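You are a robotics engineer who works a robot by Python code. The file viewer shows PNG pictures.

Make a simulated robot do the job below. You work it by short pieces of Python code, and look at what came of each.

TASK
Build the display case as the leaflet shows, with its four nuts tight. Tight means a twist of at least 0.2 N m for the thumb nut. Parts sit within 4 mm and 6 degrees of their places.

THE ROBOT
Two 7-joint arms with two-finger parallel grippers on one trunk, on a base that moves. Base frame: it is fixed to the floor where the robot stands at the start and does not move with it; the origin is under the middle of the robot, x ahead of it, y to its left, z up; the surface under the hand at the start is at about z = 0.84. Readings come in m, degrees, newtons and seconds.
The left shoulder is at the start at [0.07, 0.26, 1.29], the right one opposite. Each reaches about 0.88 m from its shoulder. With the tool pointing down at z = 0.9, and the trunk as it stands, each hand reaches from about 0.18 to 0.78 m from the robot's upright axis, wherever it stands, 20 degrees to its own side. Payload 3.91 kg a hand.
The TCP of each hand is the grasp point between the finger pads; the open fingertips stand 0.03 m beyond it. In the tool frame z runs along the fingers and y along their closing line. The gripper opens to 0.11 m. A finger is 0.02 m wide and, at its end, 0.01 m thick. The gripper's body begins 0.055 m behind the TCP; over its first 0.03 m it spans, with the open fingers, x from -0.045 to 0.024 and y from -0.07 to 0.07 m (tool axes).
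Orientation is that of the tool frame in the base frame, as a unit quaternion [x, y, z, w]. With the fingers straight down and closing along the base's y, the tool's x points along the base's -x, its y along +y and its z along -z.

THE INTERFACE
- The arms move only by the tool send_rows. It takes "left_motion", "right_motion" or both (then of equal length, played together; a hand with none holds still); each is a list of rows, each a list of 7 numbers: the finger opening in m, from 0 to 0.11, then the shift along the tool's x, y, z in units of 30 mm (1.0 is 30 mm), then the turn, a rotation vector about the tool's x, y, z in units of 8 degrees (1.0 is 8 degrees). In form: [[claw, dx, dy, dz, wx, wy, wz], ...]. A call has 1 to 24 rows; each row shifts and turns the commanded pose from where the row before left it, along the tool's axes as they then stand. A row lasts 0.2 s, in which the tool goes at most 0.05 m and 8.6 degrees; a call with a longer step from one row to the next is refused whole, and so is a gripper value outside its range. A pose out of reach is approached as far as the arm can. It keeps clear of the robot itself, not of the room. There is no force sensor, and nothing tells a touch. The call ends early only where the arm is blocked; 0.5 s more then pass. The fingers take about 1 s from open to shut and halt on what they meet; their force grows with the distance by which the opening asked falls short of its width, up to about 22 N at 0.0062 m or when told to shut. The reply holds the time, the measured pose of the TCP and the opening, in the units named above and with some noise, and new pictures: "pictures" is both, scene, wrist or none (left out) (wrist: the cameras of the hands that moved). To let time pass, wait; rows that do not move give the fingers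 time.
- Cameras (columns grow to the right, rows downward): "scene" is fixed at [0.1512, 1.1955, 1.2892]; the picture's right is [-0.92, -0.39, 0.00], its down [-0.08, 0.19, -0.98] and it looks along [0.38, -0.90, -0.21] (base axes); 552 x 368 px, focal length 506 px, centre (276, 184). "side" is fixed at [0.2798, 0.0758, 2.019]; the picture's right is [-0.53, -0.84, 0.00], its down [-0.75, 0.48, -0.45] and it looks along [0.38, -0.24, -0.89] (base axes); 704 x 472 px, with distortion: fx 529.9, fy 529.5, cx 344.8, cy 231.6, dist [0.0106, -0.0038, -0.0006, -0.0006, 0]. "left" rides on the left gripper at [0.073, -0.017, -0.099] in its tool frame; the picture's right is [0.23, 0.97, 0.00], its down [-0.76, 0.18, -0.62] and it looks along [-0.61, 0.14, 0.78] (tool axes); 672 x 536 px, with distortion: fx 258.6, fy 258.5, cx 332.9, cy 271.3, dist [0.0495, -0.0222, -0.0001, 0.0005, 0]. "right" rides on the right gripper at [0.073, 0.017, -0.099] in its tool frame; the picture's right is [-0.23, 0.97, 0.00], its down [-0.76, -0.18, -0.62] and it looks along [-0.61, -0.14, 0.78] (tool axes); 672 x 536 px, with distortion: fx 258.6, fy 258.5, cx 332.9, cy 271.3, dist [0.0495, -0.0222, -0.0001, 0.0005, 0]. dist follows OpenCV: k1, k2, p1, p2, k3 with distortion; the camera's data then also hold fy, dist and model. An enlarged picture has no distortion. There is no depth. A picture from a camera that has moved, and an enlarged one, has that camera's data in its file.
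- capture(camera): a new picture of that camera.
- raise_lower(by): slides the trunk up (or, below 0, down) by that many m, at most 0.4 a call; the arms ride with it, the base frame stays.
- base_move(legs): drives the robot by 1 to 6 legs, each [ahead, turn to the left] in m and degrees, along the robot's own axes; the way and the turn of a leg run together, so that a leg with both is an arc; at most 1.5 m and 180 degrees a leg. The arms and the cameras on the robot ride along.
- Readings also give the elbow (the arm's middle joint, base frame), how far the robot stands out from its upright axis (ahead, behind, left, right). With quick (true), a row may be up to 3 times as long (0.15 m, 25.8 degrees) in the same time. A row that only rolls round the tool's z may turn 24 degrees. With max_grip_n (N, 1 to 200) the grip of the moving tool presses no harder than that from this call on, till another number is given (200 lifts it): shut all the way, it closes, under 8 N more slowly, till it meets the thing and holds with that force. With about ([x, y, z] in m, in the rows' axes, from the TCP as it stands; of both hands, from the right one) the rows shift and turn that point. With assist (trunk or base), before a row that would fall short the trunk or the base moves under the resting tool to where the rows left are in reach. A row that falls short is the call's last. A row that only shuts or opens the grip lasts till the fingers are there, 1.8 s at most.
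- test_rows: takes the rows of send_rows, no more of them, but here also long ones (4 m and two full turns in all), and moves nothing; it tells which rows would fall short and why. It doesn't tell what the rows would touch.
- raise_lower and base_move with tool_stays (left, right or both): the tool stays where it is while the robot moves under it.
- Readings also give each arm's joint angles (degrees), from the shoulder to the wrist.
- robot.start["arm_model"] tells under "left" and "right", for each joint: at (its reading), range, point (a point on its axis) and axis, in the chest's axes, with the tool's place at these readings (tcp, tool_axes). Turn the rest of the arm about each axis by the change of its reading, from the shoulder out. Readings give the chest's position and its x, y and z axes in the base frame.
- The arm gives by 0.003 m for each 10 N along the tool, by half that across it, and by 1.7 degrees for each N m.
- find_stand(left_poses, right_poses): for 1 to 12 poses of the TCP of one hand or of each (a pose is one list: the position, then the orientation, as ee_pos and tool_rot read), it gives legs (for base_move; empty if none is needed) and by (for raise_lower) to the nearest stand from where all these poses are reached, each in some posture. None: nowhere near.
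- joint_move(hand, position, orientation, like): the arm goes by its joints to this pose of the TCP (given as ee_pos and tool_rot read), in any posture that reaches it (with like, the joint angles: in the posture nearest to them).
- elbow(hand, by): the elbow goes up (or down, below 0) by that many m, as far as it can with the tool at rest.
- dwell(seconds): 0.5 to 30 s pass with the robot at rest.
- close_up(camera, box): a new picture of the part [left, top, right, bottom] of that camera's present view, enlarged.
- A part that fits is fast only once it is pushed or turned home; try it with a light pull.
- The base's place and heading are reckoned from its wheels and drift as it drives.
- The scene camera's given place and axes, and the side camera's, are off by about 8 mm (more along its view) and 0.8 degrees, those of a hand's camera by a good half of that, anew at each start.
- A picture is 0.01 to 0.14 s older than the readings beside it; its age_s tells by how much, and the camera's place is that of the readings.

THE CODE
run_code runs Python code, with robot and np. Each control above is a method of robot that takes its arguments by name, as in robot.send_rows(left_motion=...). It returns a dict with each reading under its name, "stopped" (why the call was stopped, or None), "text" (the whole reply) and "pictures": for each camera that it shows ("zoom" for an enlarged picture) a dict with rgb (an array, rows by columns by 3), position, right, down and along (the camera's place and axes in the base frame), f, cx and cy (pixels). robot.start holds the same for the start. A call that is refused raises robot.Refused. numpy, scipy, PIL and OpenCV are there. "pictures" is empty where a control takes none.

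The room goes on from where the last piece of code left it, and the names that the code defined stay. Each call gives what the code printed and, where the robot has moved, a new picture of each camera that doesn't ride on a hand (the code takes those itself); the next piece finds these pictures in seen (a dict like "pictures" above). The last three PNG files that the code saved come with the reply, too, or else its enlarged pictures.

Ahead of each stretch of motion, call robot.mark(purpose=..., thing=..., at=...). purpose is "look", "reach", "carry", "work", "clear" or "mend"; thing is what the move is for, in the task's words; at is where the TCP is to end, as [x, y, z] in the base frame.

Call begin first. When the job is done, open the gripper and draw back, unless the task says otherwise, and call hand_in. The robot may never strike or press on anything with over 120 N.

Request:
begin()

```text
The code runs in /workdir/runs/start0.
time: 0.0
left_ee_pos: [0.4317, 0.4207, 1.1747]
left_tool_rot: [0.0, 1.0, 0.0, -0.001]
left_grip_width: 0.1102
left_joint angles: [-29.3, 132.0, 28.8, 118.1, -64.8, 27.3, 145.4]
left_elbow: [0.2229, 0.533, 1.5039]
right_ee_pos: [0.4412, -0.4551, 1.1247]
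right_tool_rot: [0.0, 1.0, 0.0, 0.0]
right_grip_width: 0.1098
right_joint angles: [-32.7, 131.6, 19.7, 114.6, -57.0, 22.5, 140.5]
right_elbow: [0.2352, -0.5353, 1.4927]
trunk travel left (down, up): [-0.8, 0.14]
robot x, y, heading: [0.0004, -0.001, -0.1]
stands out: [0.495, 0.284, 0.615, 0.62]
chest position: [0.0007, -0.0006, 1.29]
chest axes: [[1.0, 0.0, -0.0001], [0.0, 1.0, 0.0], [0.0001, 0.0, 1.0]]
at 0 s; pictures: scene, side
```

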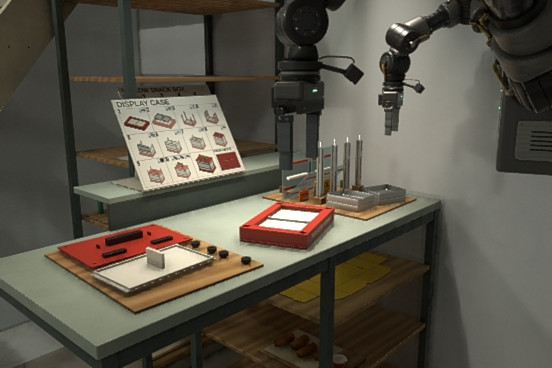

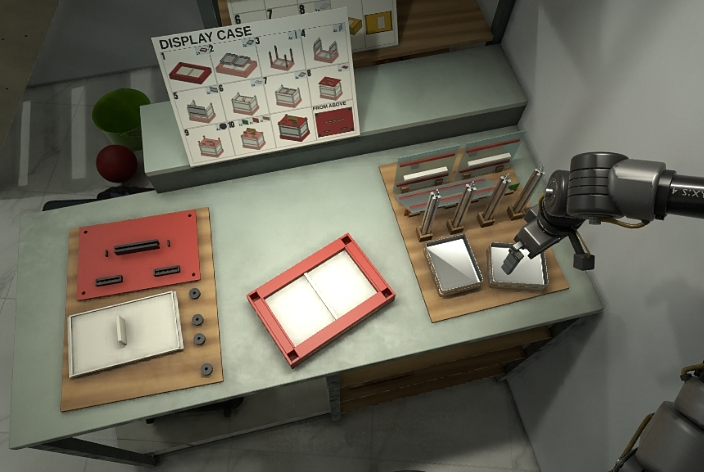

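```python
from PIL import Image
import cv2
def save(p,name):
    Image.fromarray(np.asarray(p['rgb']).astype(np.uint8)).save(name)
print(robot.start.keys())
r=robot.close_up(camera='side',box=[145,0,375,170])
p=r['pictures']['zoom']; print(p['rgb'].shape, {k:v for k,v in p.items() if k!='rgb'})
save(p,'leaf.png')
print(robot.start['arm_model'])
```

```text
dict_keys(['stopped', 'text', 'time', 'left_ee_pos', 'left_tool_rot', 'left_grip_width', 'left_joint angles', 'left_elbow', 'right_ee_pos', 'right_tool_rot', 'right_grip_width', 'right_joint angles', 'right_elbow', 'trunk travel left (down, up)', 'robot x, y, heading', 'stands out', 'chest position', 'chest axes', 'pictures', 'arm_model'])
(474, 704, 3) {'position': array([0.2798, 0.0758, 2.019 ]), 'right': array([-0.5349, -0.8449,  0.    ]), 'down': array([-0.754 ,  0.4774, -0.4512]), 'along': array([ 0.3812, -0.2413, -0.8924]), 'f': 1479.0, 'cx': 588.0, 'cy': 645.0, 'age_s': 0.041}
{'left': {'at': [-29.31, 131.95, 28.76, 118.07, -64.84, 27.33, 145.38], 'range': [[-66.0, 170.0], [-23.0, 147.0], [-147.0, 147.0], [2.0, 144.0], [-84.0, 84.0], [-115.0, 115.0], [-172.0, 172.0]], 'point': [[0.0698, 0.1878, 0.0001], [0.0698, 0.2602, 0.0001], [0.107, 0.3446, 0.0663], [0.2228, 0.5316, 0.2171], [0.4021, 0.4002, 0.1437], [0.4314, 0.4204, 0.0748], [0.4314, 0.4204, 0.0198]], 'axis': [[0.0, -1.0, 0.0], [0.8721, 0.0, -0.4894], [-0.3272, -0.7437, -0.583], [0.1006, 0.586, -0.804], [-0.7308, -0.5049, -0.4594], [-0.5684, 0.8228, -0.0002], [-0.0003, 0.0, 1.0]], 'slides': [False, False, False, False, False, False, False], 'tcp': [0.4315, 0.4204, -0.1152], 'tool_axes': [[-1.0, -0.0003, -0.0003], [-0.0003, 1.0, 0.0], [0.0003, 0.0, -1.0]]}, 'right': {'at': [-32.74, 131.55, 19.65, 114.63, -56.99, 22.53, 140.53], 'range': [[-66.0, 170.0], [-23.0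, 147.0], [-147.0, 147.0], [2.0, 144.0], [-84.0, 84.0], [-115.0, 115.0], [-172.0, 172.0]], 'point': [[0.0698, -0.1878, 0.0001], [0.0698, -0.2601, 0.0001], [0.1105, -0.3451, 0.0634], [0.2343, -0.5364, 0.202], [0.4176, -0.4352, 0.0972], [0.4405, -0.4541, 0.0256], [0.4405, -0.454, -0.0294]], 'axis': [[0.0, -1.0, 0.0], [-0.8412, 0.0, 0.5407], [0.3587, -0.7483, 0.558], [0.0982, 0.6247, 0.7747], [0.7129, -0.5873, 0.3833], [0.6358, 0.7718, 0.0001], [0.0002, 0.0, -1.0]], 'slides': [False, False, False, False, False, False, False], 'tcp': [0.4406, -0.454, -0.1644], 'tool_axes': [[-1.0, 0.0002, -0.0002], [0.0002, 1.0, 0.0], [0.0002, 0.0, -1.0]]}}
at 0 s; pictures: leaf.png
```

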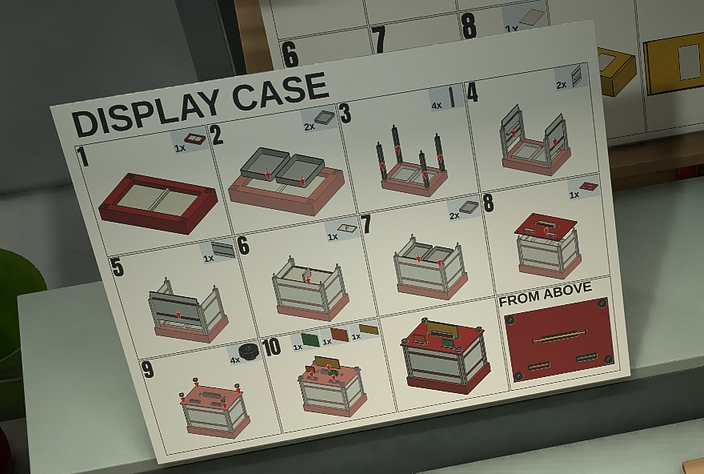

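```python
def zoom(cam,box,name=None):
    r=robot.close_up(camera=cam,box=[int(b) for b in box])
    p=r['pictures']['zoom']
    if name: save(p,name)
    return p
a=zoom('side',[160,30,260,100],'a.png')
a=zoom('side',[255,15,355,85],'b.png')
a=zoom('side',[168,75,268,145],'c.png')
```

```text
at 0 s; pictures: a.png, b.png, c.png
```

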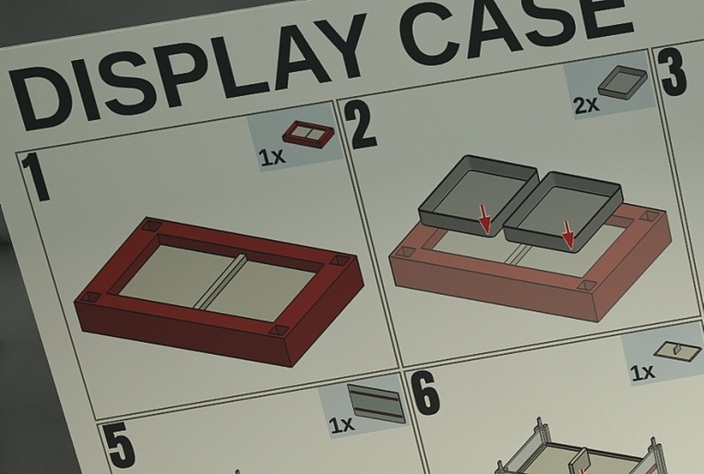

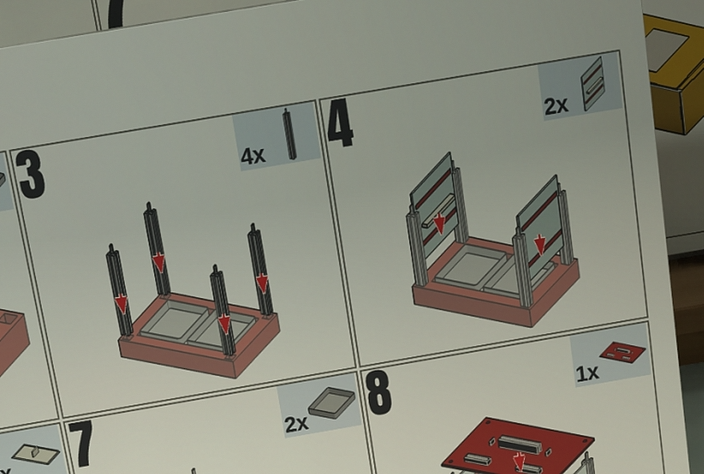

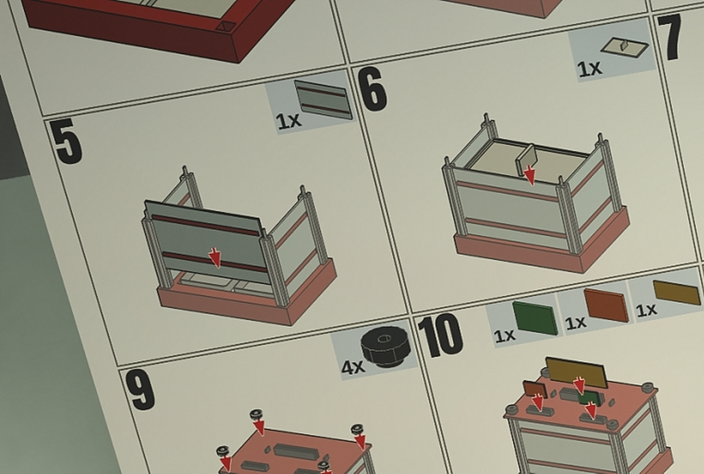

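```python
a=zoom('side',[258,55,358,125],'a.png')
a=zoom('side',[180,100,280,170],'b.png')
a=zoom('side',[268,85,368,155],'c.png')
```

```text
at 0 s; pictures: a.png, b.png, c.png
```

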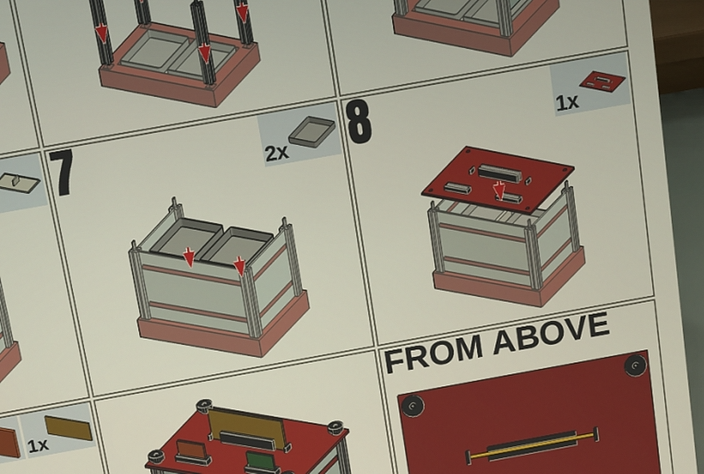

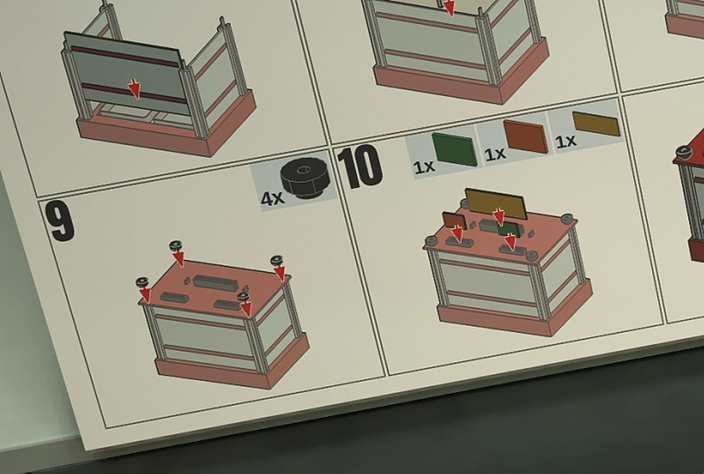

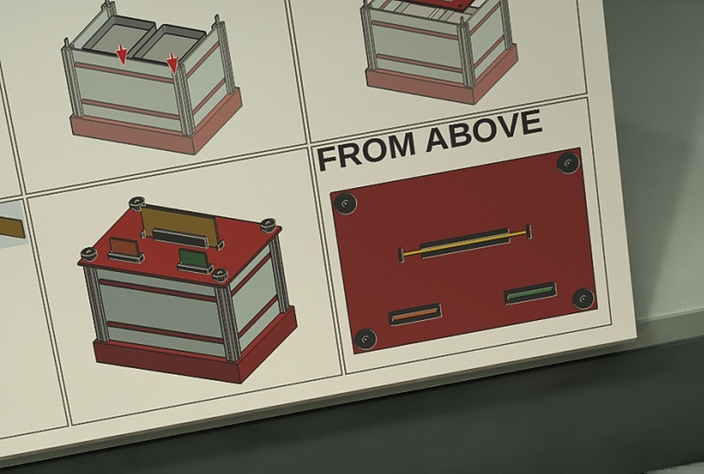

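```python
a=zoom('side',[380,120,600,330],'a.png')
a=zoom('side',[50,195,250,415],'b.png')
a=zoom('side',[235,220,410,375],'c.png')
```

```text
at 0 s; pictures: a.png, b.png, c.png
```

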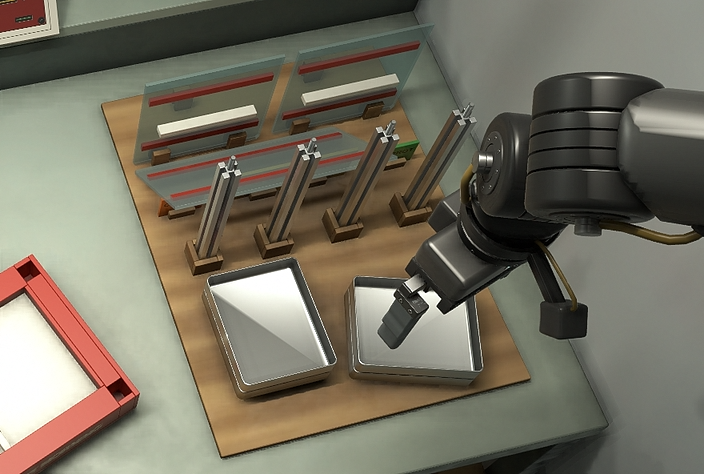

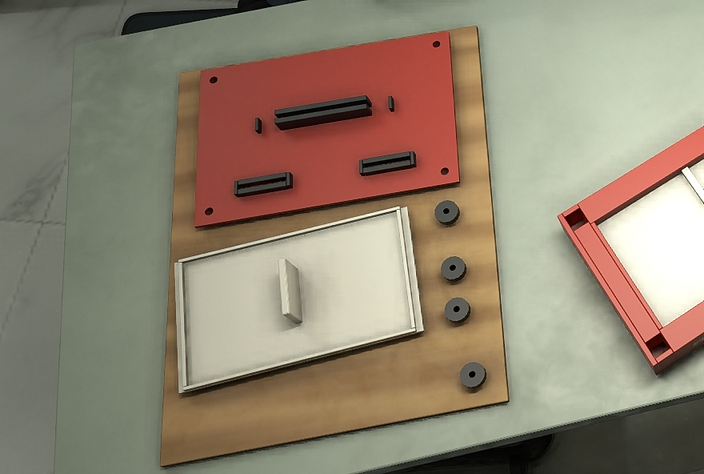

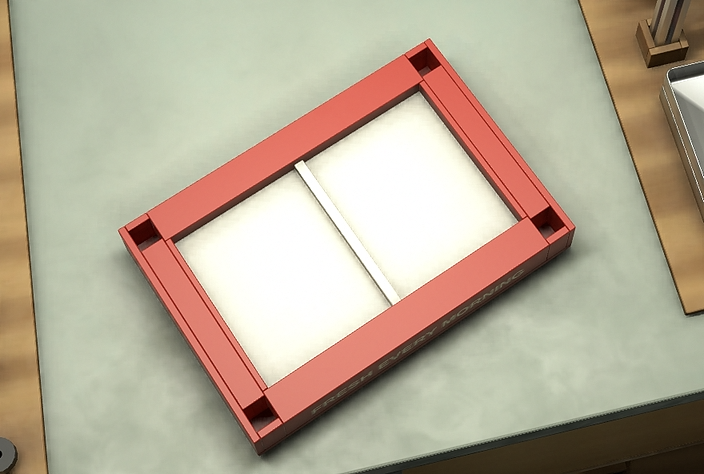

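```python
a=zoom('scene',[265,120,425,230],'a.png')
a=zoom('scene',[40,200,270,320],'b.png')
a=zoom('scene',[225,185,345,265],'c.png')
```

```text
at 0 s; pictures: a.png, b.png, c.png
```

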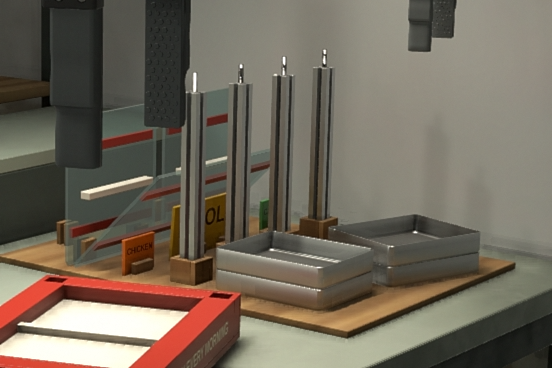

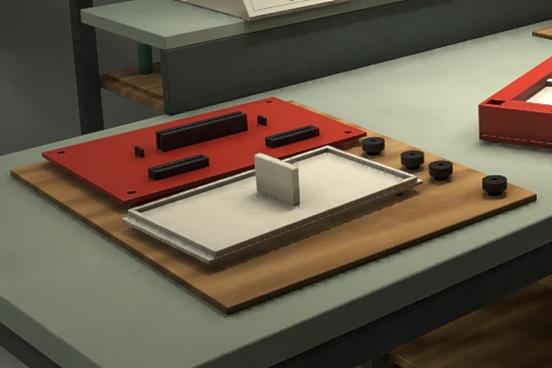

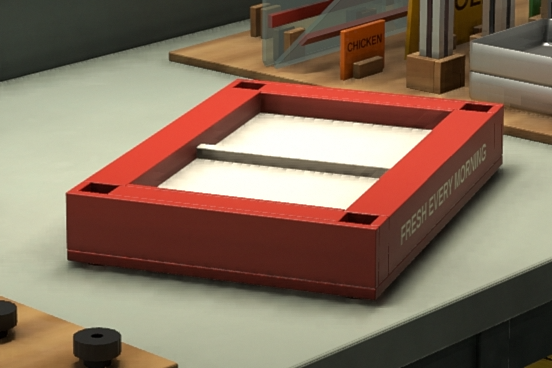

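```python
a=zoom('side',[390,130,490,215],'a.png')
a=zoom('side',[450,125,550,210],'b.png')
a=zoom('side',[405,170,505,255],'c.png')
```

```text
at 0 s; pictures: a.png, b.png, c.png
```

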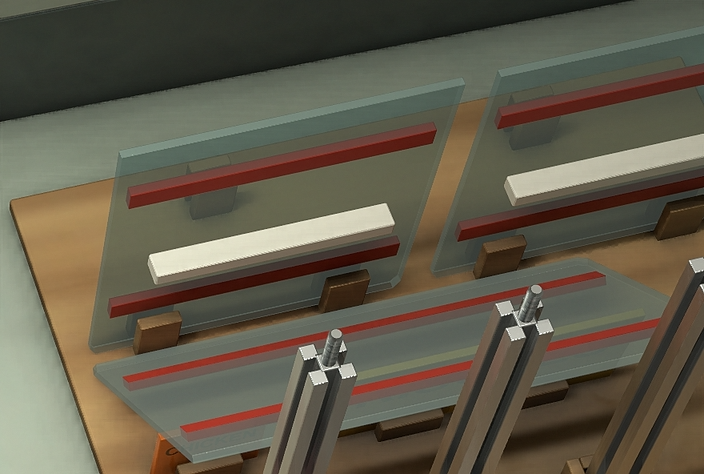

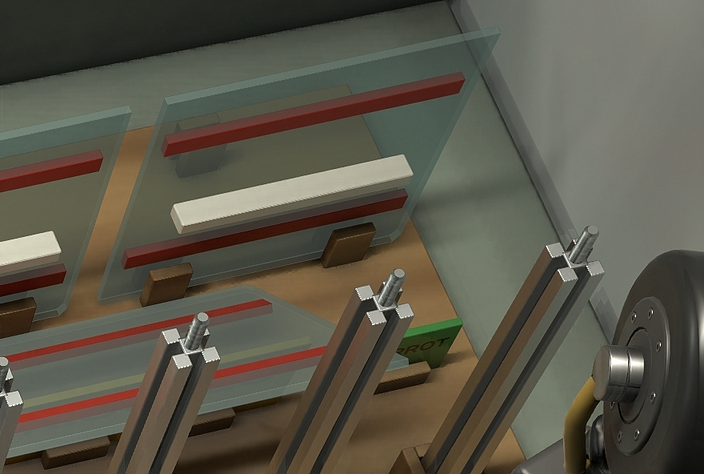

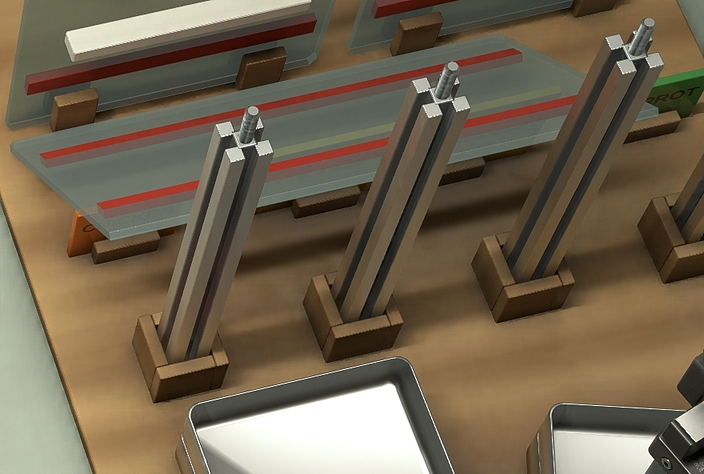

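```python
a=zoom('scene',[275,145,355,210],'a.png')
a=zoom('scene',[305,130,385,195],'b.png')
a=zoom('scene',[320,170,412,225],'c.png')
```

```text
at 0 s; pictures: a.png, b.png, c.png
```

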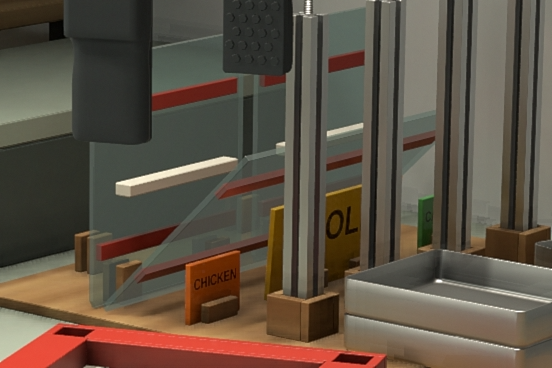

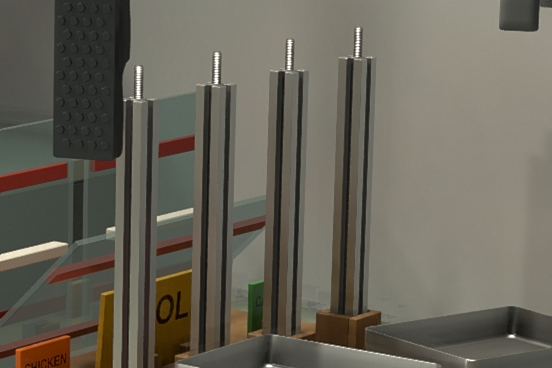

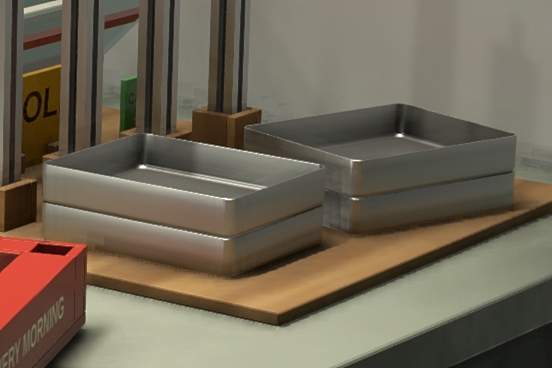

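```python
def cap(cam,name=None):
    r=robot.capture(camera=cam)
    p=r['pictures'][cam]
    if name: save(p,name)
    return p,r
pl,r=cap('left','a.png'); pr,r=cap('right','b.png')
print({k:v for k,v in pl.items() if k!='rgb'})
print({k:v for k,v in pr.items() if k!='rgb'})
print({k:v for k,v in robot.start['pictures']['side'].items() if k!='rgb'})
print({k:v for k,v in robot.start['pictures']['scene'].items() if k!='rgb'})
print(r['text'])
print([m for m in dir(robot) if not m.startswith('_')])
```

```text
{'position': array([0.3575, 0.404 , 1.273 ]), 'right': array([-2.276e-01,  9.738e-01,  4.000e-04]), 'down': array([0.7616, 0.1778, 0.6231]), 'along': array([ 0.6068,  0.1421, -0.782 ]), 'f': 258.6, 'cx': 332.9, 'cy': 271.3, 'fy': 258.5, 'dist': array([ 0.0495, -0.0222, -0.0001,  0.0005,  0.    ]), 'model': 'radial', 'age_s': 0.035}
{'position': array([ 0.3683, -0.4368,  1.2235]), 'right': array([2.275e-01, 9.738e-01, 7.000e-04]), 'down': array([ 0.7609, -0.1782,  0.6239]), 'along': array([ 0.6076, -0.1414, -0.7815]), 'f': 258.6, 'cx': 332.9, 'cy': 271.3, 'fy': 258.5, 'dist': array([ 0.0495, -0.0222, -0.0001,  0.0005,  0.    ]), 'model': 'radial', 'age_s': 0.033}
{'position': array([0.2798, 0.0758, 2.019 ]), 'right': array([-0.5349, -0.8449,  0.    ]), 'down': array([-0.754 ,  0.4774, -0.4512]), 'along': array([ 0.3812, -0.2413, -0.8924]), 'f': 529.9, 'cx': 344.8, 'cy': 231.6, 'fy': 529.5, 'dist': array([ 0.0106, -0.0038, -0.0006, -0.0006,  0.    ]), 'model': 'radial', 'age_s': 0.041}
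{'position': array([0.1512, 1.1955, 1.2892]), 'right': array([-0.9218, -0.3876,  0.    ]), 'down': array([-0.0818,  0.1946, -0.9775]), 'along': array([ 0.3789, -0.9011, -0.2111]), 'f': 505.5, 'cx': 276.0, 'cy': 184.0, 'age_s': 0.1}
taken
['Refused', 'start']
at 0 s; pictures: a.png, b.png
```

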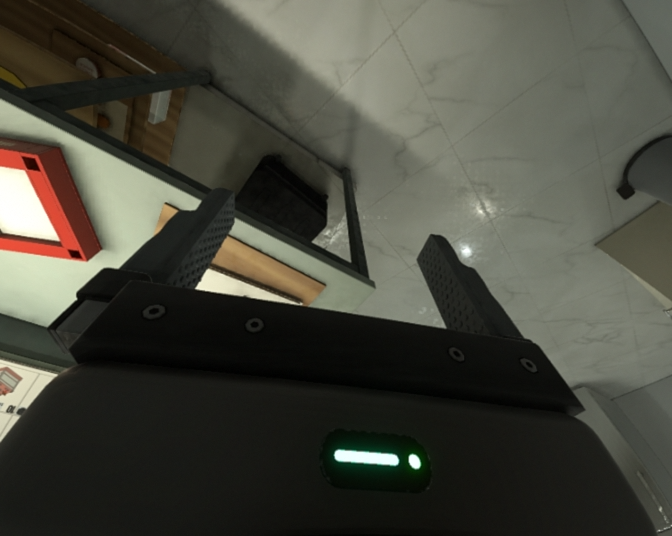

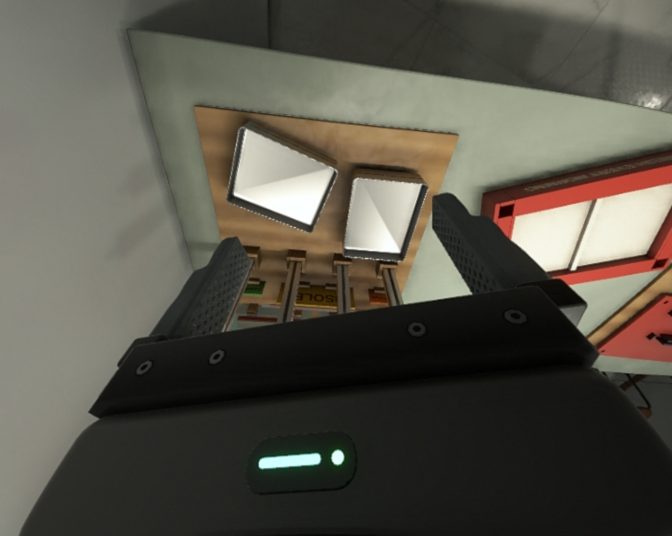

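```python
lib = r'''
import numpy as np, cv2, pickle
from PIL import Image, ImageDraw
from scipy.spatial.transform import Rotation as Rot
from scipy.optimize import least_squares
np.set_printoptions(precision=4,suppress=True,linewidth=160)
def camR(p):
    R=np.array([p['right'],p['down'],p['along']],float).T
    U,S,Vt=np.linalg.svd(R); return U@Vt
def camK(p):
    return np.array([[p['f'],0,p['cx']],[0,p.get('fy',p['f']),p['cy']],[0,0,1.]])
def proj_raw(p,X,R=None,c=None):
    X=np.atleast_2d(np.array(X,float))
    if R is None: R=camR(p); c=np.array(p['position'],float)
    q=(X-c)@R
    x=q[:,0]/q[:,2]; y=q[:,1]/q[:,2]
    if 'dist' in p:
        k1,k2,p1,p2,k3=p['dist']; r2=x*x+y*y; s=1+k1*r2+k2*r2*r2+k3*r2**3
        x,y=x*s+2*p1*x*y+p2*(r2+2*x*x), y*s+p1*(r2+2*y*y)+2*p2*x*y
    return np.c_[p['f']*x+p['cx'],p.get('fy',p['f'])*y+p['cy']]
def normpt(p,uv):
    uv=np.atleast_2d(np.array(uv,float))
    if 'dist' in p:
        return cv2.undistortPoints(uv.reshape(-1,1,2),camK(p),np.array(p['dist'],float)).reshape(-1,2)
    return np.c_[(uv[:,0]-p['cx'])/p['f'],(uv[:,1]-p['cy'])/p['f']]
'''
open('/workdir/lib0.py','w').write(lib); exec(lib)
S0=robot.start['pictures']['side']; C0=robot.start['pictures']['scene']
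def ray(p,uv):
    n=normpt(p,uv); d=np.c_[n,np.ones(len(n))]@camR(p).T
    return np.array(p['position'],float), d/np.linalg.norm(d,axis=1)[:,None]
def onz(p,uv,z):
    c,d=ray(p,uv); return c+d*((z-c[2])/d[:,2])[:,None]
print('table',onz(S0,[(10,447),(603,309),(20,213),(520,135)],0.84))
print('left board',onz(S0,[(61,410),(223,381),(209,207),(69,228)],0.845))
print('right board',onz(S0,[(431,322),(569,289),(379,164)],0.845))
print('base',onz(S0,[(247,294),(293,364),(396,294),(348,233)],0.89))
print('lid',onz(S0,[(79,226),(195,211),(200,281),(77,299)],0.85))
print('shelf',onz(S0,[(68,316),(174,291),(183,349),(70,377)],0.85))
print('nuts',onz(S0,[(194,293),(197,320),(199,339),(206,369)],0.86))
z=zoom('right',[180,90,470,330],'a.png')
z=zoom('right',[460,130,672,300],'b.png')
```

```text
table [[ 0.7314  0.6054  0.84  ]
 [ 0.2931 -0.6411  0.84  ]
 [ 1.2666  0.4222  0.84  ]
 [ 0.7772 -0.8079  0.84  ]]
left board [[0.7445 0.4914 0.845 ]
 [0.6154 0.1761 0.845 ]
 [1.0249 0.0122 0.845 ]
 [1.1558 0.3315 0.845 ]]
right board [[ 0.4802 -0.2842  0.845 ]
 [ 0.3713 -0.606   0.845 ]
 [ 0.9027 -0.4259  0.845 ]]
base [[ 0.7467  0.0409  0.89  ]
 [ 0.555   0.0314  0.89  ]
 [ 0.5671 -0.2426  0.89  ]
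 [ 0.7548 -0.2339  0.89  ]]
lid [[1.1443 0.3077 0.85  ]
 [1.03   0.0473 0.85  ]
 [0.8514 0.118  0.85  ]
 [0.9627 0.3772 0.85  ]]
shelf [[0.9342 0.4085 0.85  ]
 [0.861  0.18   0.85  ]
 [0.7242 0.2194 0.85  ]
 [0.7988 0.4508 0.85  ]]
nuts [[0.8268 0.1422 0.86  ]
 [0.7642 0.164  0.86  ]
 [0.722  0.1789 0.86  ]
 [0.6537 0.1945 0.86  ]]
at 0 s; pictures: a.png, b.png
```

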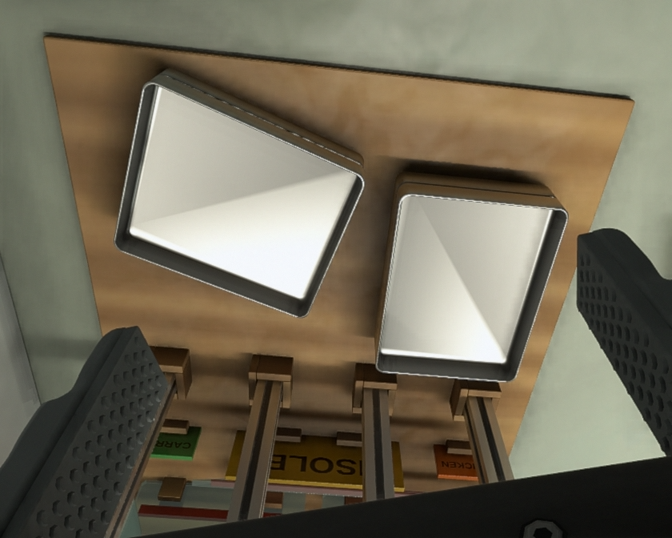

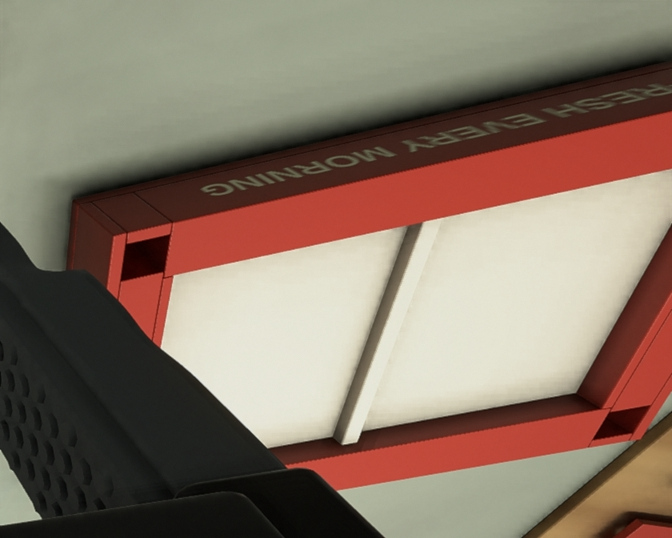

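```python
import time
t=time.time()
for i in range(6):
    r=robot.capture(camera='right'); p=r['pictures']['right']
    print(r.keys() if i==0 else '', p['position'],p['along'],p['right'])
print(time.time()-t)
r=robot.close_up(camera='right',box=[300,200,400,280]); print(r.keys(), r['text']); print({k:v for k,v in r['pictures']['zoom'].items() if k!='rgb'})
try:
    r=robot.test_rows(right_motion=[[0.11,0,0,0,0,0,0]]); print(r)
except Exception as e: print(e)
import os; print(os.cpu_count(), os.listdir('.'))
```

```text
dict_keys(['stopped', 'text', 'taken', 'pictures']) [ 0.3683 -0.4368  1.2235] [ 0.6076 -0.1414 -0.7815] [0.2275 0.9738 0.0007]
 [ 0.3683 -0.4368  1.2235] [ 0.6076 -0.1414 -0.7815] [0.2275 0.9738 0.0007]
 [ 0.3683 -0.4368  1.2235] [ 0.6076 -0.1414 -0.7815] [0.2275 0.9738 0.0007]
 [ 0.3683 -0.4368  1.2235] [ 0.6076 -0.1414 -0.7815] [0.2275 0.9738 0.0007]
 [ 0.3683 -0.4368  1.2235] [ 0.6076 -0.1414 -0.7815] [0.2275 0.9738 0.0007]
 [ 0.3683 -0.4368  1.2235] [ 0.6076 -0.1414 -0.7815] [0.2275 0.9738 0.0007]
5.709465742111206
dict_keys(['stopped', 'text', '6.74 times; it has an f, cx and cy of its own', 'pictures']) 6.74 times; it has an f, cx and cy of its own
{'position': array([ 0.3683, -0.4368,  1.2235]), 'right': array([0.2275, 0.9738, 0.0007]), 'down': array([ 0.7609, -0.1782,  0.6239]), 'along': array([ 0.6076, -0.1414, -0.7815]), 'f': 1742.6, 'cx': 221.7, 'cy': 478.9, 'age_s': 0.033}
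{'stopped': None, 'text': 'every row is in reach', 'every row is in reach': '', 'pictures': {}}
2 ['now.json', '.link', 'leaf.png', '.new', 'a.png', '.mark', 'c.png', '.shown', 'printed.txt', 'pics', 'b.png']
at 0 s; pictures: scene, side, 031_zoom.png
```

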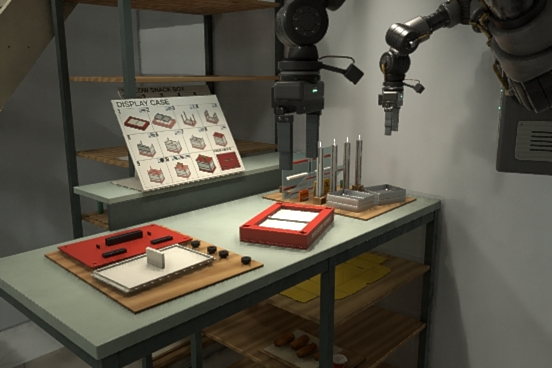

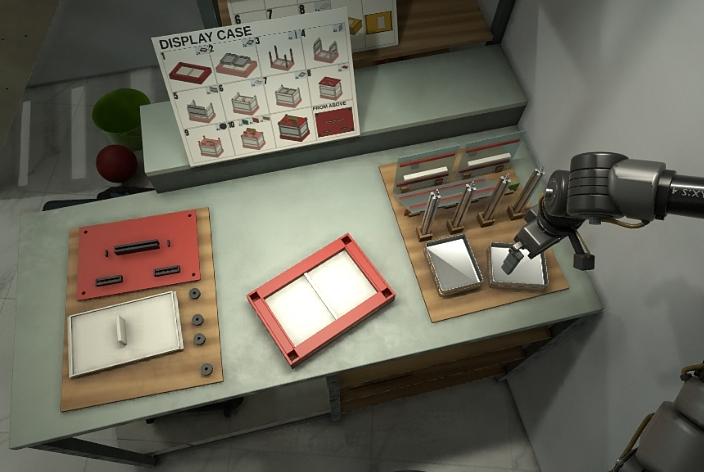

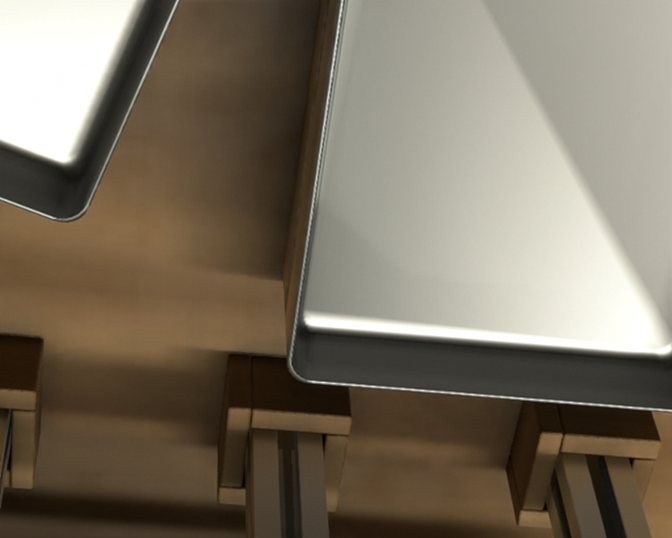

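```python
lib1 = r'''
def nomcam(hand):
    # nominal camera mount in the tool frame
    return CAMT[hand]
def poseof(r,hand):
    T=np.eye(4); T[:3,3]=r[hand+'_ee_pos']; T[:3,:3]=Rot.from_quat(r[hand+'_tool_rot']).as_matrix(); return T
def camT(p):
    T=np.eye(4); T[:3,:3]=camR(p); T[:3,3]=p['position']; return T
def se3(v):
    T=np.eye(4); T[:3,:3]=Rot.from_rotvec(v[3:6]).as_matrix(); T[:3,3]=v[:3]; return T
def tf(T,X):
    X=np.array(X,float); return X@T[:3,:3].T+T[:3,3]
inv=np.linalg.inv
def camTc(p,cal=None):
    cal=CAL if cal is None else cal
    T=p['T'] if 'T' in p else camT(p)
    return T@se3(cal[p['cam']])
def proj(p,X,cal=None):
    T=camTc(p,cal); return proj_raw(p,X,T[:3,:3],T[:3,3])
def ray(p,uv,cal=None):
    T=camTc(p,cal); n=normpt(p,uv); d=np.c_[n,np.ones(len(n))]@T[:3,:3].T
    return T[:3,3], d/np.linalg.norm(d,axis=1)[:,None]
def onz(p,uv,z):
    c,d=ray(p,uv); return c+d*((z-c[2])/d[:,2])[:,None]
def onplane(p,uv,P,n):
    c,d=ray(p,uv); n=np.array(n,float); return c+d*(((np.array(P)-c)@n)/(d@n))[:,None]
def tri(obs):
    A=np.zeros((3,3)); b=np.zeros(3); L=[]
    for p,uv in obs:
        c,d=ray(p,uv); d=d[0]; M=np.eye(3)-np.outer(d,d); A+=M; b+=M@c; L.append((c,M))
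    X=np.linalg.solve(A,b)
    return X,np.array([np.linalg.norm(M@(X-c)) for c,M in L])
def save(p,name):
    Image.fromarray(np.asarray(p['rgb']).astype(np.uint8)).save(name)
def zoom(cam,box,name=None,key=None):
    r=robot.close_up(camera=cam,box=[int(round(b)) for b in box])
    p=dict(r['pictures']['zoom']); p['cam']=cam
    if name: save(p,name)
    if key: P[key]=p
    return p
def cap(cam,name=None,key=None):
    r=robot.capture(camera=cam); p=dict(r['pictures'][cam]); p['cam']=cam
    if name: save(p,name)
    if key: P[key]=p
    return p
SIZE={'side':(704,472),'scene':(552,368),'left':(672,536),'right':(672,536)}
def zoomat(cam,X,mag,name=None,key=None,full=None):
    if full is None: full=FULL[cam] if cam in('side','scene') else cap(cam)
    uv=proj(full,X).mean(0); W,H=SIZE[cam]; w,h=W/mag/2,H/mag/2
    u=min(max(uv[0],w),W-w); v=min(max(uv[1],h),H-h)
    return zoom(cam,[u-w,v-h,u+w,v+h],name,key)
def show(p,name,segs=None,pts=None,crop=None,scale=1,gamma=1.0,grid=0,col=(0,255,0),uvs=None):
    im=np.asarray(p['rgb']).astype(np.float32)/255
    im=(np.clip(im,0,1)**gamma*255).astype(np.uint8)
    x0,y0=0,0
    if crop is not None:
        x0,y0,x1,y1=[int(c) for c in crop]; x0=max(x0,0); y0=max(y0,0); im=im[y0:y1,x0:x1]
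    if scale!=1: im=cv2.resize(im,None,fx=scale,fy=scale,interpolation=cv2.INTER_CUBIC)
    im=np.ascontiguousarray(im)
    def t(uv): return (np.array(uv)-[x0,y0]+0.5)*scale-0.5
    if segs is not None:
        for a,b in segs:
            X=np.linspace(a,b,12); uv=t(proj(p,X))
            if np.abs(uv).max()<2e4: cv2.polylines(im,[np.round(uv*16).astype(np.int32)],False,col,1,cv2.LINE_AA,4)
    if pts is not None:
        for q in t(proj(p,pts)):
            if np.abs(q).max()<2e4: cv2.circle(im,tuple(np.round(q*16).astype(int)),40,(255,0,255),1,cv2.LINE_AA,4)
    if uvs is not None:
        for q in t(uvs): cv2.circle(im,tuple(np.round(q*16).astype(int)),16,(255,255,0),-1,cv2.LINE_AA,4)
    if grid:
        H,W=im.shape[:2]
        for u in range((x0//grid+1)*grid,x0+int(W/scale),grid):
            a=int(round(t([u,0])[0])); cv2.line(im,(a,0),(a,6),(0,255,255),1); cv2.putText(im,str(u),(a-10,16),0,0.35,(0,255,255),1)
            for v in range((y0//grid+1)*grid,y0+int(H/scale),grid):
                b=int(round(t([0,v])[1])); im[max(b-1,0):b+1,max(a-1,0):a+1]=(0,255,255)
        for v in range((y0//grid+1)*grid,y0+int(H/scale),grid):
            b=int(round(t([0,v])[1])); cv2.line(im,(0,b),(6,b),(0,255,255),1); cv2.putText(im,str(v),(7,b+4),0,0.35,(0,255,255),1)
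    if name: Image.fromarray(im).save(name)
    return im
def montage(ims,name,ncol=2):
    h=max(i.shape[0] for i in ims); w=max(i.shape[1] for i in ims); n=len(ims); nr=(n+ncol-1)//ncol
    M=np.zeros((nr*h,ncol*w,3),np.uint8)
    for k,i in enumerate(ims): M[(k//ncol)*h:(k//ncol)*h+i.shape[0],(k%ncol)*w:(k%ncol)*w+i.shape[1]]=i
    Image.fromarray(M).save(name)
def loop(pts): return [(np.array(pts[i],float),np.array(pts[(i+1)%len(pts)],float)) for i in range(len(pts))]
def rect(cx,cy,hx,hy,z): return [(cx-hx,cy-hy,z),(cx+hx,cy-hy,z),(cx+hx,cy+hy,z),(cx-hx,cy+hy,z)]
def boxsegs(c,h):
    a=rect(c[0],c[1],h[0],h[1],c[2]-h[2]); b=rect(c[0],c[1],h[0],h[1],c[2]+h[2])
    return loop(a)+loop(b)+[(np.array(x),np.array(y)) for x,y in zip(a,b)]
def tsegs(T,segs): return [(tf(T,a),tf(T,b)) for a,b in segs]
def Tz(x,y,z,yaw):
    T=np.eye(4); T[:3,:3]=Rot.from_euler('z',yaw,degrees=True).as_matrix(); T[:3,3]=[x,y,z]; return T
'''
open('/workdir/lib1.py','w').write(lib1); exec(lib1)
P={}; CAL={k:np.zeros(6) for k in SIZE}
FULL={'side':dict(S0,cam='side'),'scene':dict(C0,cam='scene')}
P['side0']=FULL['side']; P['scene0']=FULL['scene']
cap('left',key='left0'); cap('right',key='right0')
CAMT={h:inv(poseof(robot.start,h))@camT(P[h+'0']) for h in('left','right')}
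print(CAMT)
zoom('side',[235,220,410,375],key='s_base'); zoom('scene',[225,185,345,265],key='c_base')
zoom('right',[470,130,672,300],key='r_base'); zoom('left',[0,120,190,280],key='l_base')
show(P['r_base'],'a.png',gamma=0.7); show(P['l_base'],'b.png',gamma=0.7)
```

```text
{'left': array([[ 0.2276, -0.7604, -0.6083,  0.0744],
       [ 0.9738,  0.1778,  0.1421, -0.0167],
       [ 0.0001, -0.6247,  0.7809, -0.0982],
       [ 0.    ,  0.    ,  0.    ,  1.    ]]), 'right': array([[-0.2275, -0.7609, -0.6076,  0.0729],
       [ 0.9738, -0.1782, -0.1414,  0.0183],
       [-0.0007, -0.6239,  0.7815, -0.0988],
       [ 0.    ,  0.    ,  0.    ,  1.    ]])}
at 0 s; pictures: a.png, b.png
```

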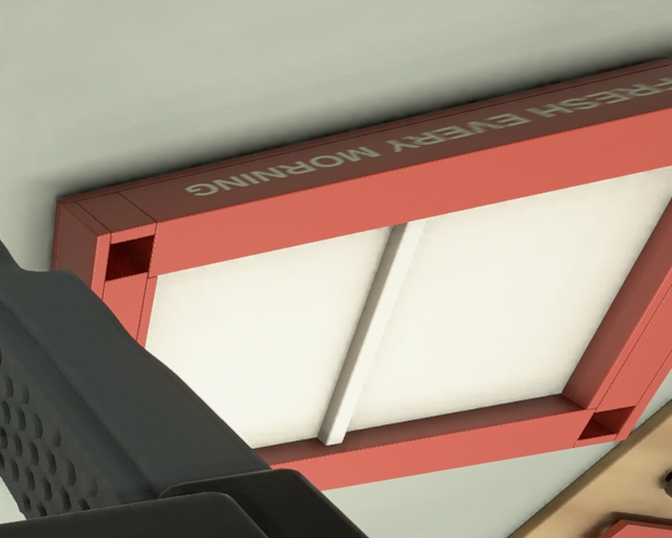

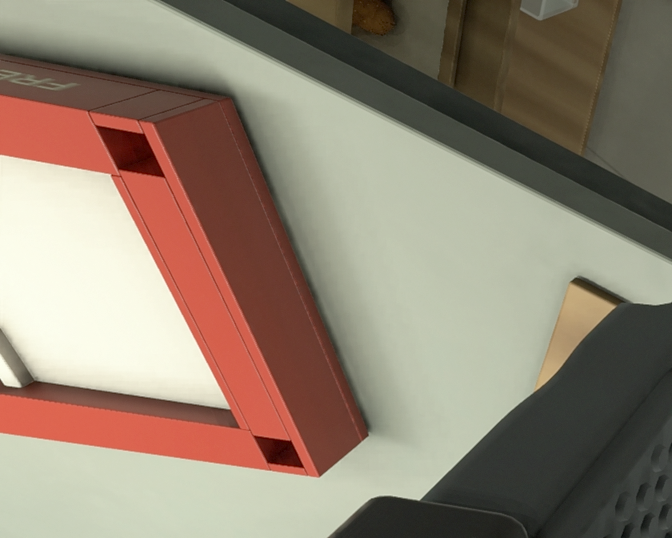

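```python
obs={
'BL':[('s_base',(119,230)),('c_base',(66,195)),('l_base',(319,477)),('r_base',(623,438))],
'BR':[('s_base',(429,39)),('c_base',(238,79))],
'FR':[('s_base',(575,228)),('c_base',(504,104)),('r_base',(98,236))],
'FL':[('s_base',(256,441)),('c_base',(378,226)),('l_base',(155,123))],
'FLb':[('s_base',(261,455)),('c_base',(377,298)),('l_base',(231,98))],
'BLb':[('c_base',(68,259)),('l_base',(368,433))],
'FRb':[('s_base',(570,246)),('c_base',(503,164)),('r_base',(57,197))],
}
for k,o in obs.items():
    print(k,tri([(P[a],uv) for a,uv in o]))
montage([show(P['s_base'],None,uvs=[o[1] for k in obs for o in obs[k] if o[0]=='s_base']),show(P['c_base'],None,uvs=[o[1] for k in obs for o in obs[k] if o[0]=='c_base'])],'a.png')
```

```text
BL (array([0.7463, 0.0348, 0.8849]), array([0.0089, 0.0042, 0.0064, 0.0066]))
BR (array([ 0.7509, -0.2324,  0.8966]), array([0.0018, 0.0018]))
FR (array([ 0.5667, -0.2492,  0.8885]), array([0.0075, 0.0049, 0.0062]))
FL (array([0.5522, 0.0352, 0.8933]), array([0.0033, 0.0018, 0.0049]))
FLb (array([0.552 , 0.0352, 0.8525]), array([0.003 , 0.0014, 0.0044]))
BLb (array([0.7397, 0.0364, 0.8486]), array([0.0051, 0.0051]))
FRb (array([ 0.5664, -0.249 ,  0.8474]), array([0.0074, 0.0047, 0.006 ]))
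at 0 s; pictures: a.png
```

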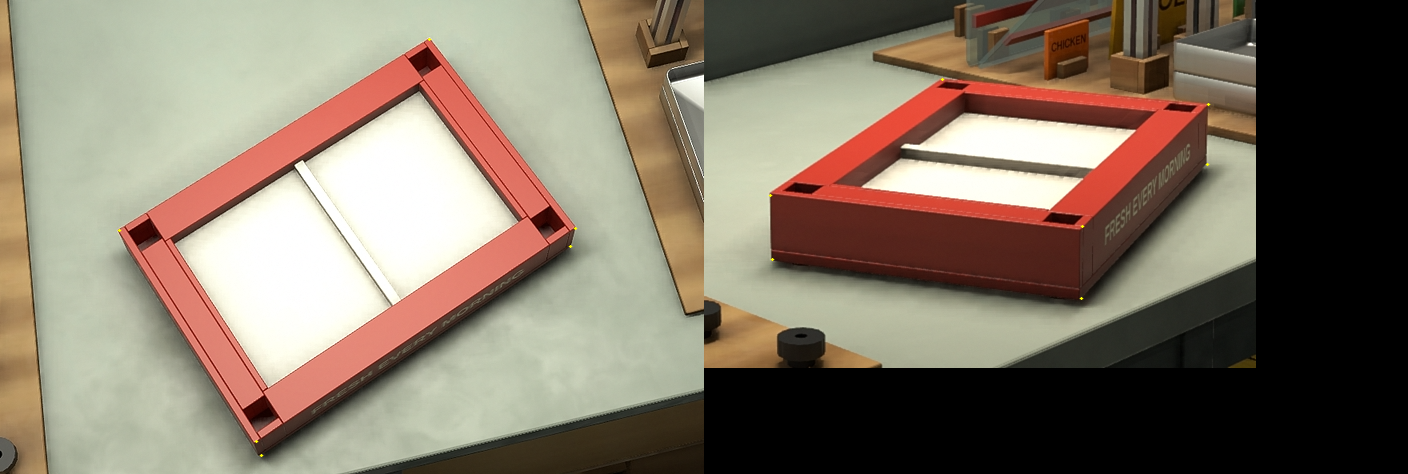

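```python
zoom('side',[380,120,600,330],key='s_R'); zoom('side',[50,195,250,415],key='s_L')
zoom('scene',[265,120,425,230],key='c_R'); zoom('scene',[40,200,270,320],key='c_L')
zoom('side',[390,130,490,215],key='s_R1'); zoom('side',[450,125,550,210],key='s_R2'); zoom('side',[405,170,505,255],key='s_R3')
zoom('scene',[275,145,355,210],key='c_R1'); zoom('scene',[305,130,385,195],key='c_R2'); zoom('scene',[320,170,412,225],key='c_R3')
zoom('right',[180,90,470,330],key='r_R')
zoom('left',[140,170,400,380],'a.png',key='l_L')
zoom('scene',[0,240,190,368],'b.png',key='c_T')
zoom('side',[0,350,180,472],'c.png',key='s_T')
```

```text
at 0 s; pictures: a.png, b.png, c.png
```

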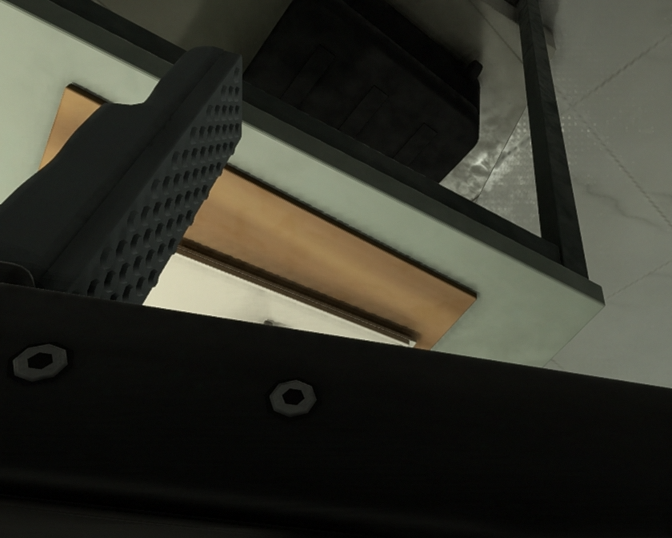

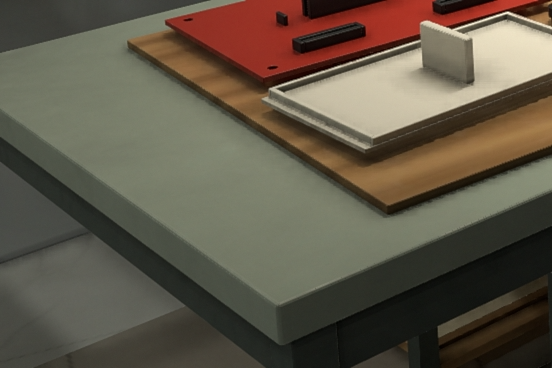

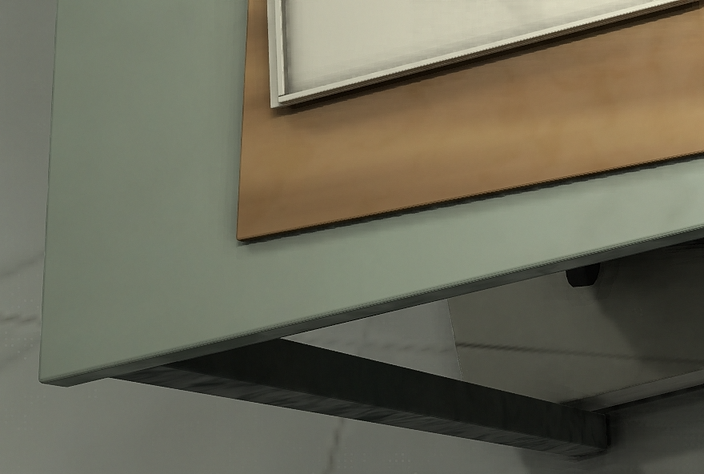

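```python
zoom('scene',[370,175,462,236],'a.png',key='c_T2')
zoom('right',[100,15,300,175],'b.png',key='r_T2')
zoom('side',[470,225,620,325],'c.png',key='s_T2')
```

```text
at 0 s; pictures: a.png, b.png, c.png
```

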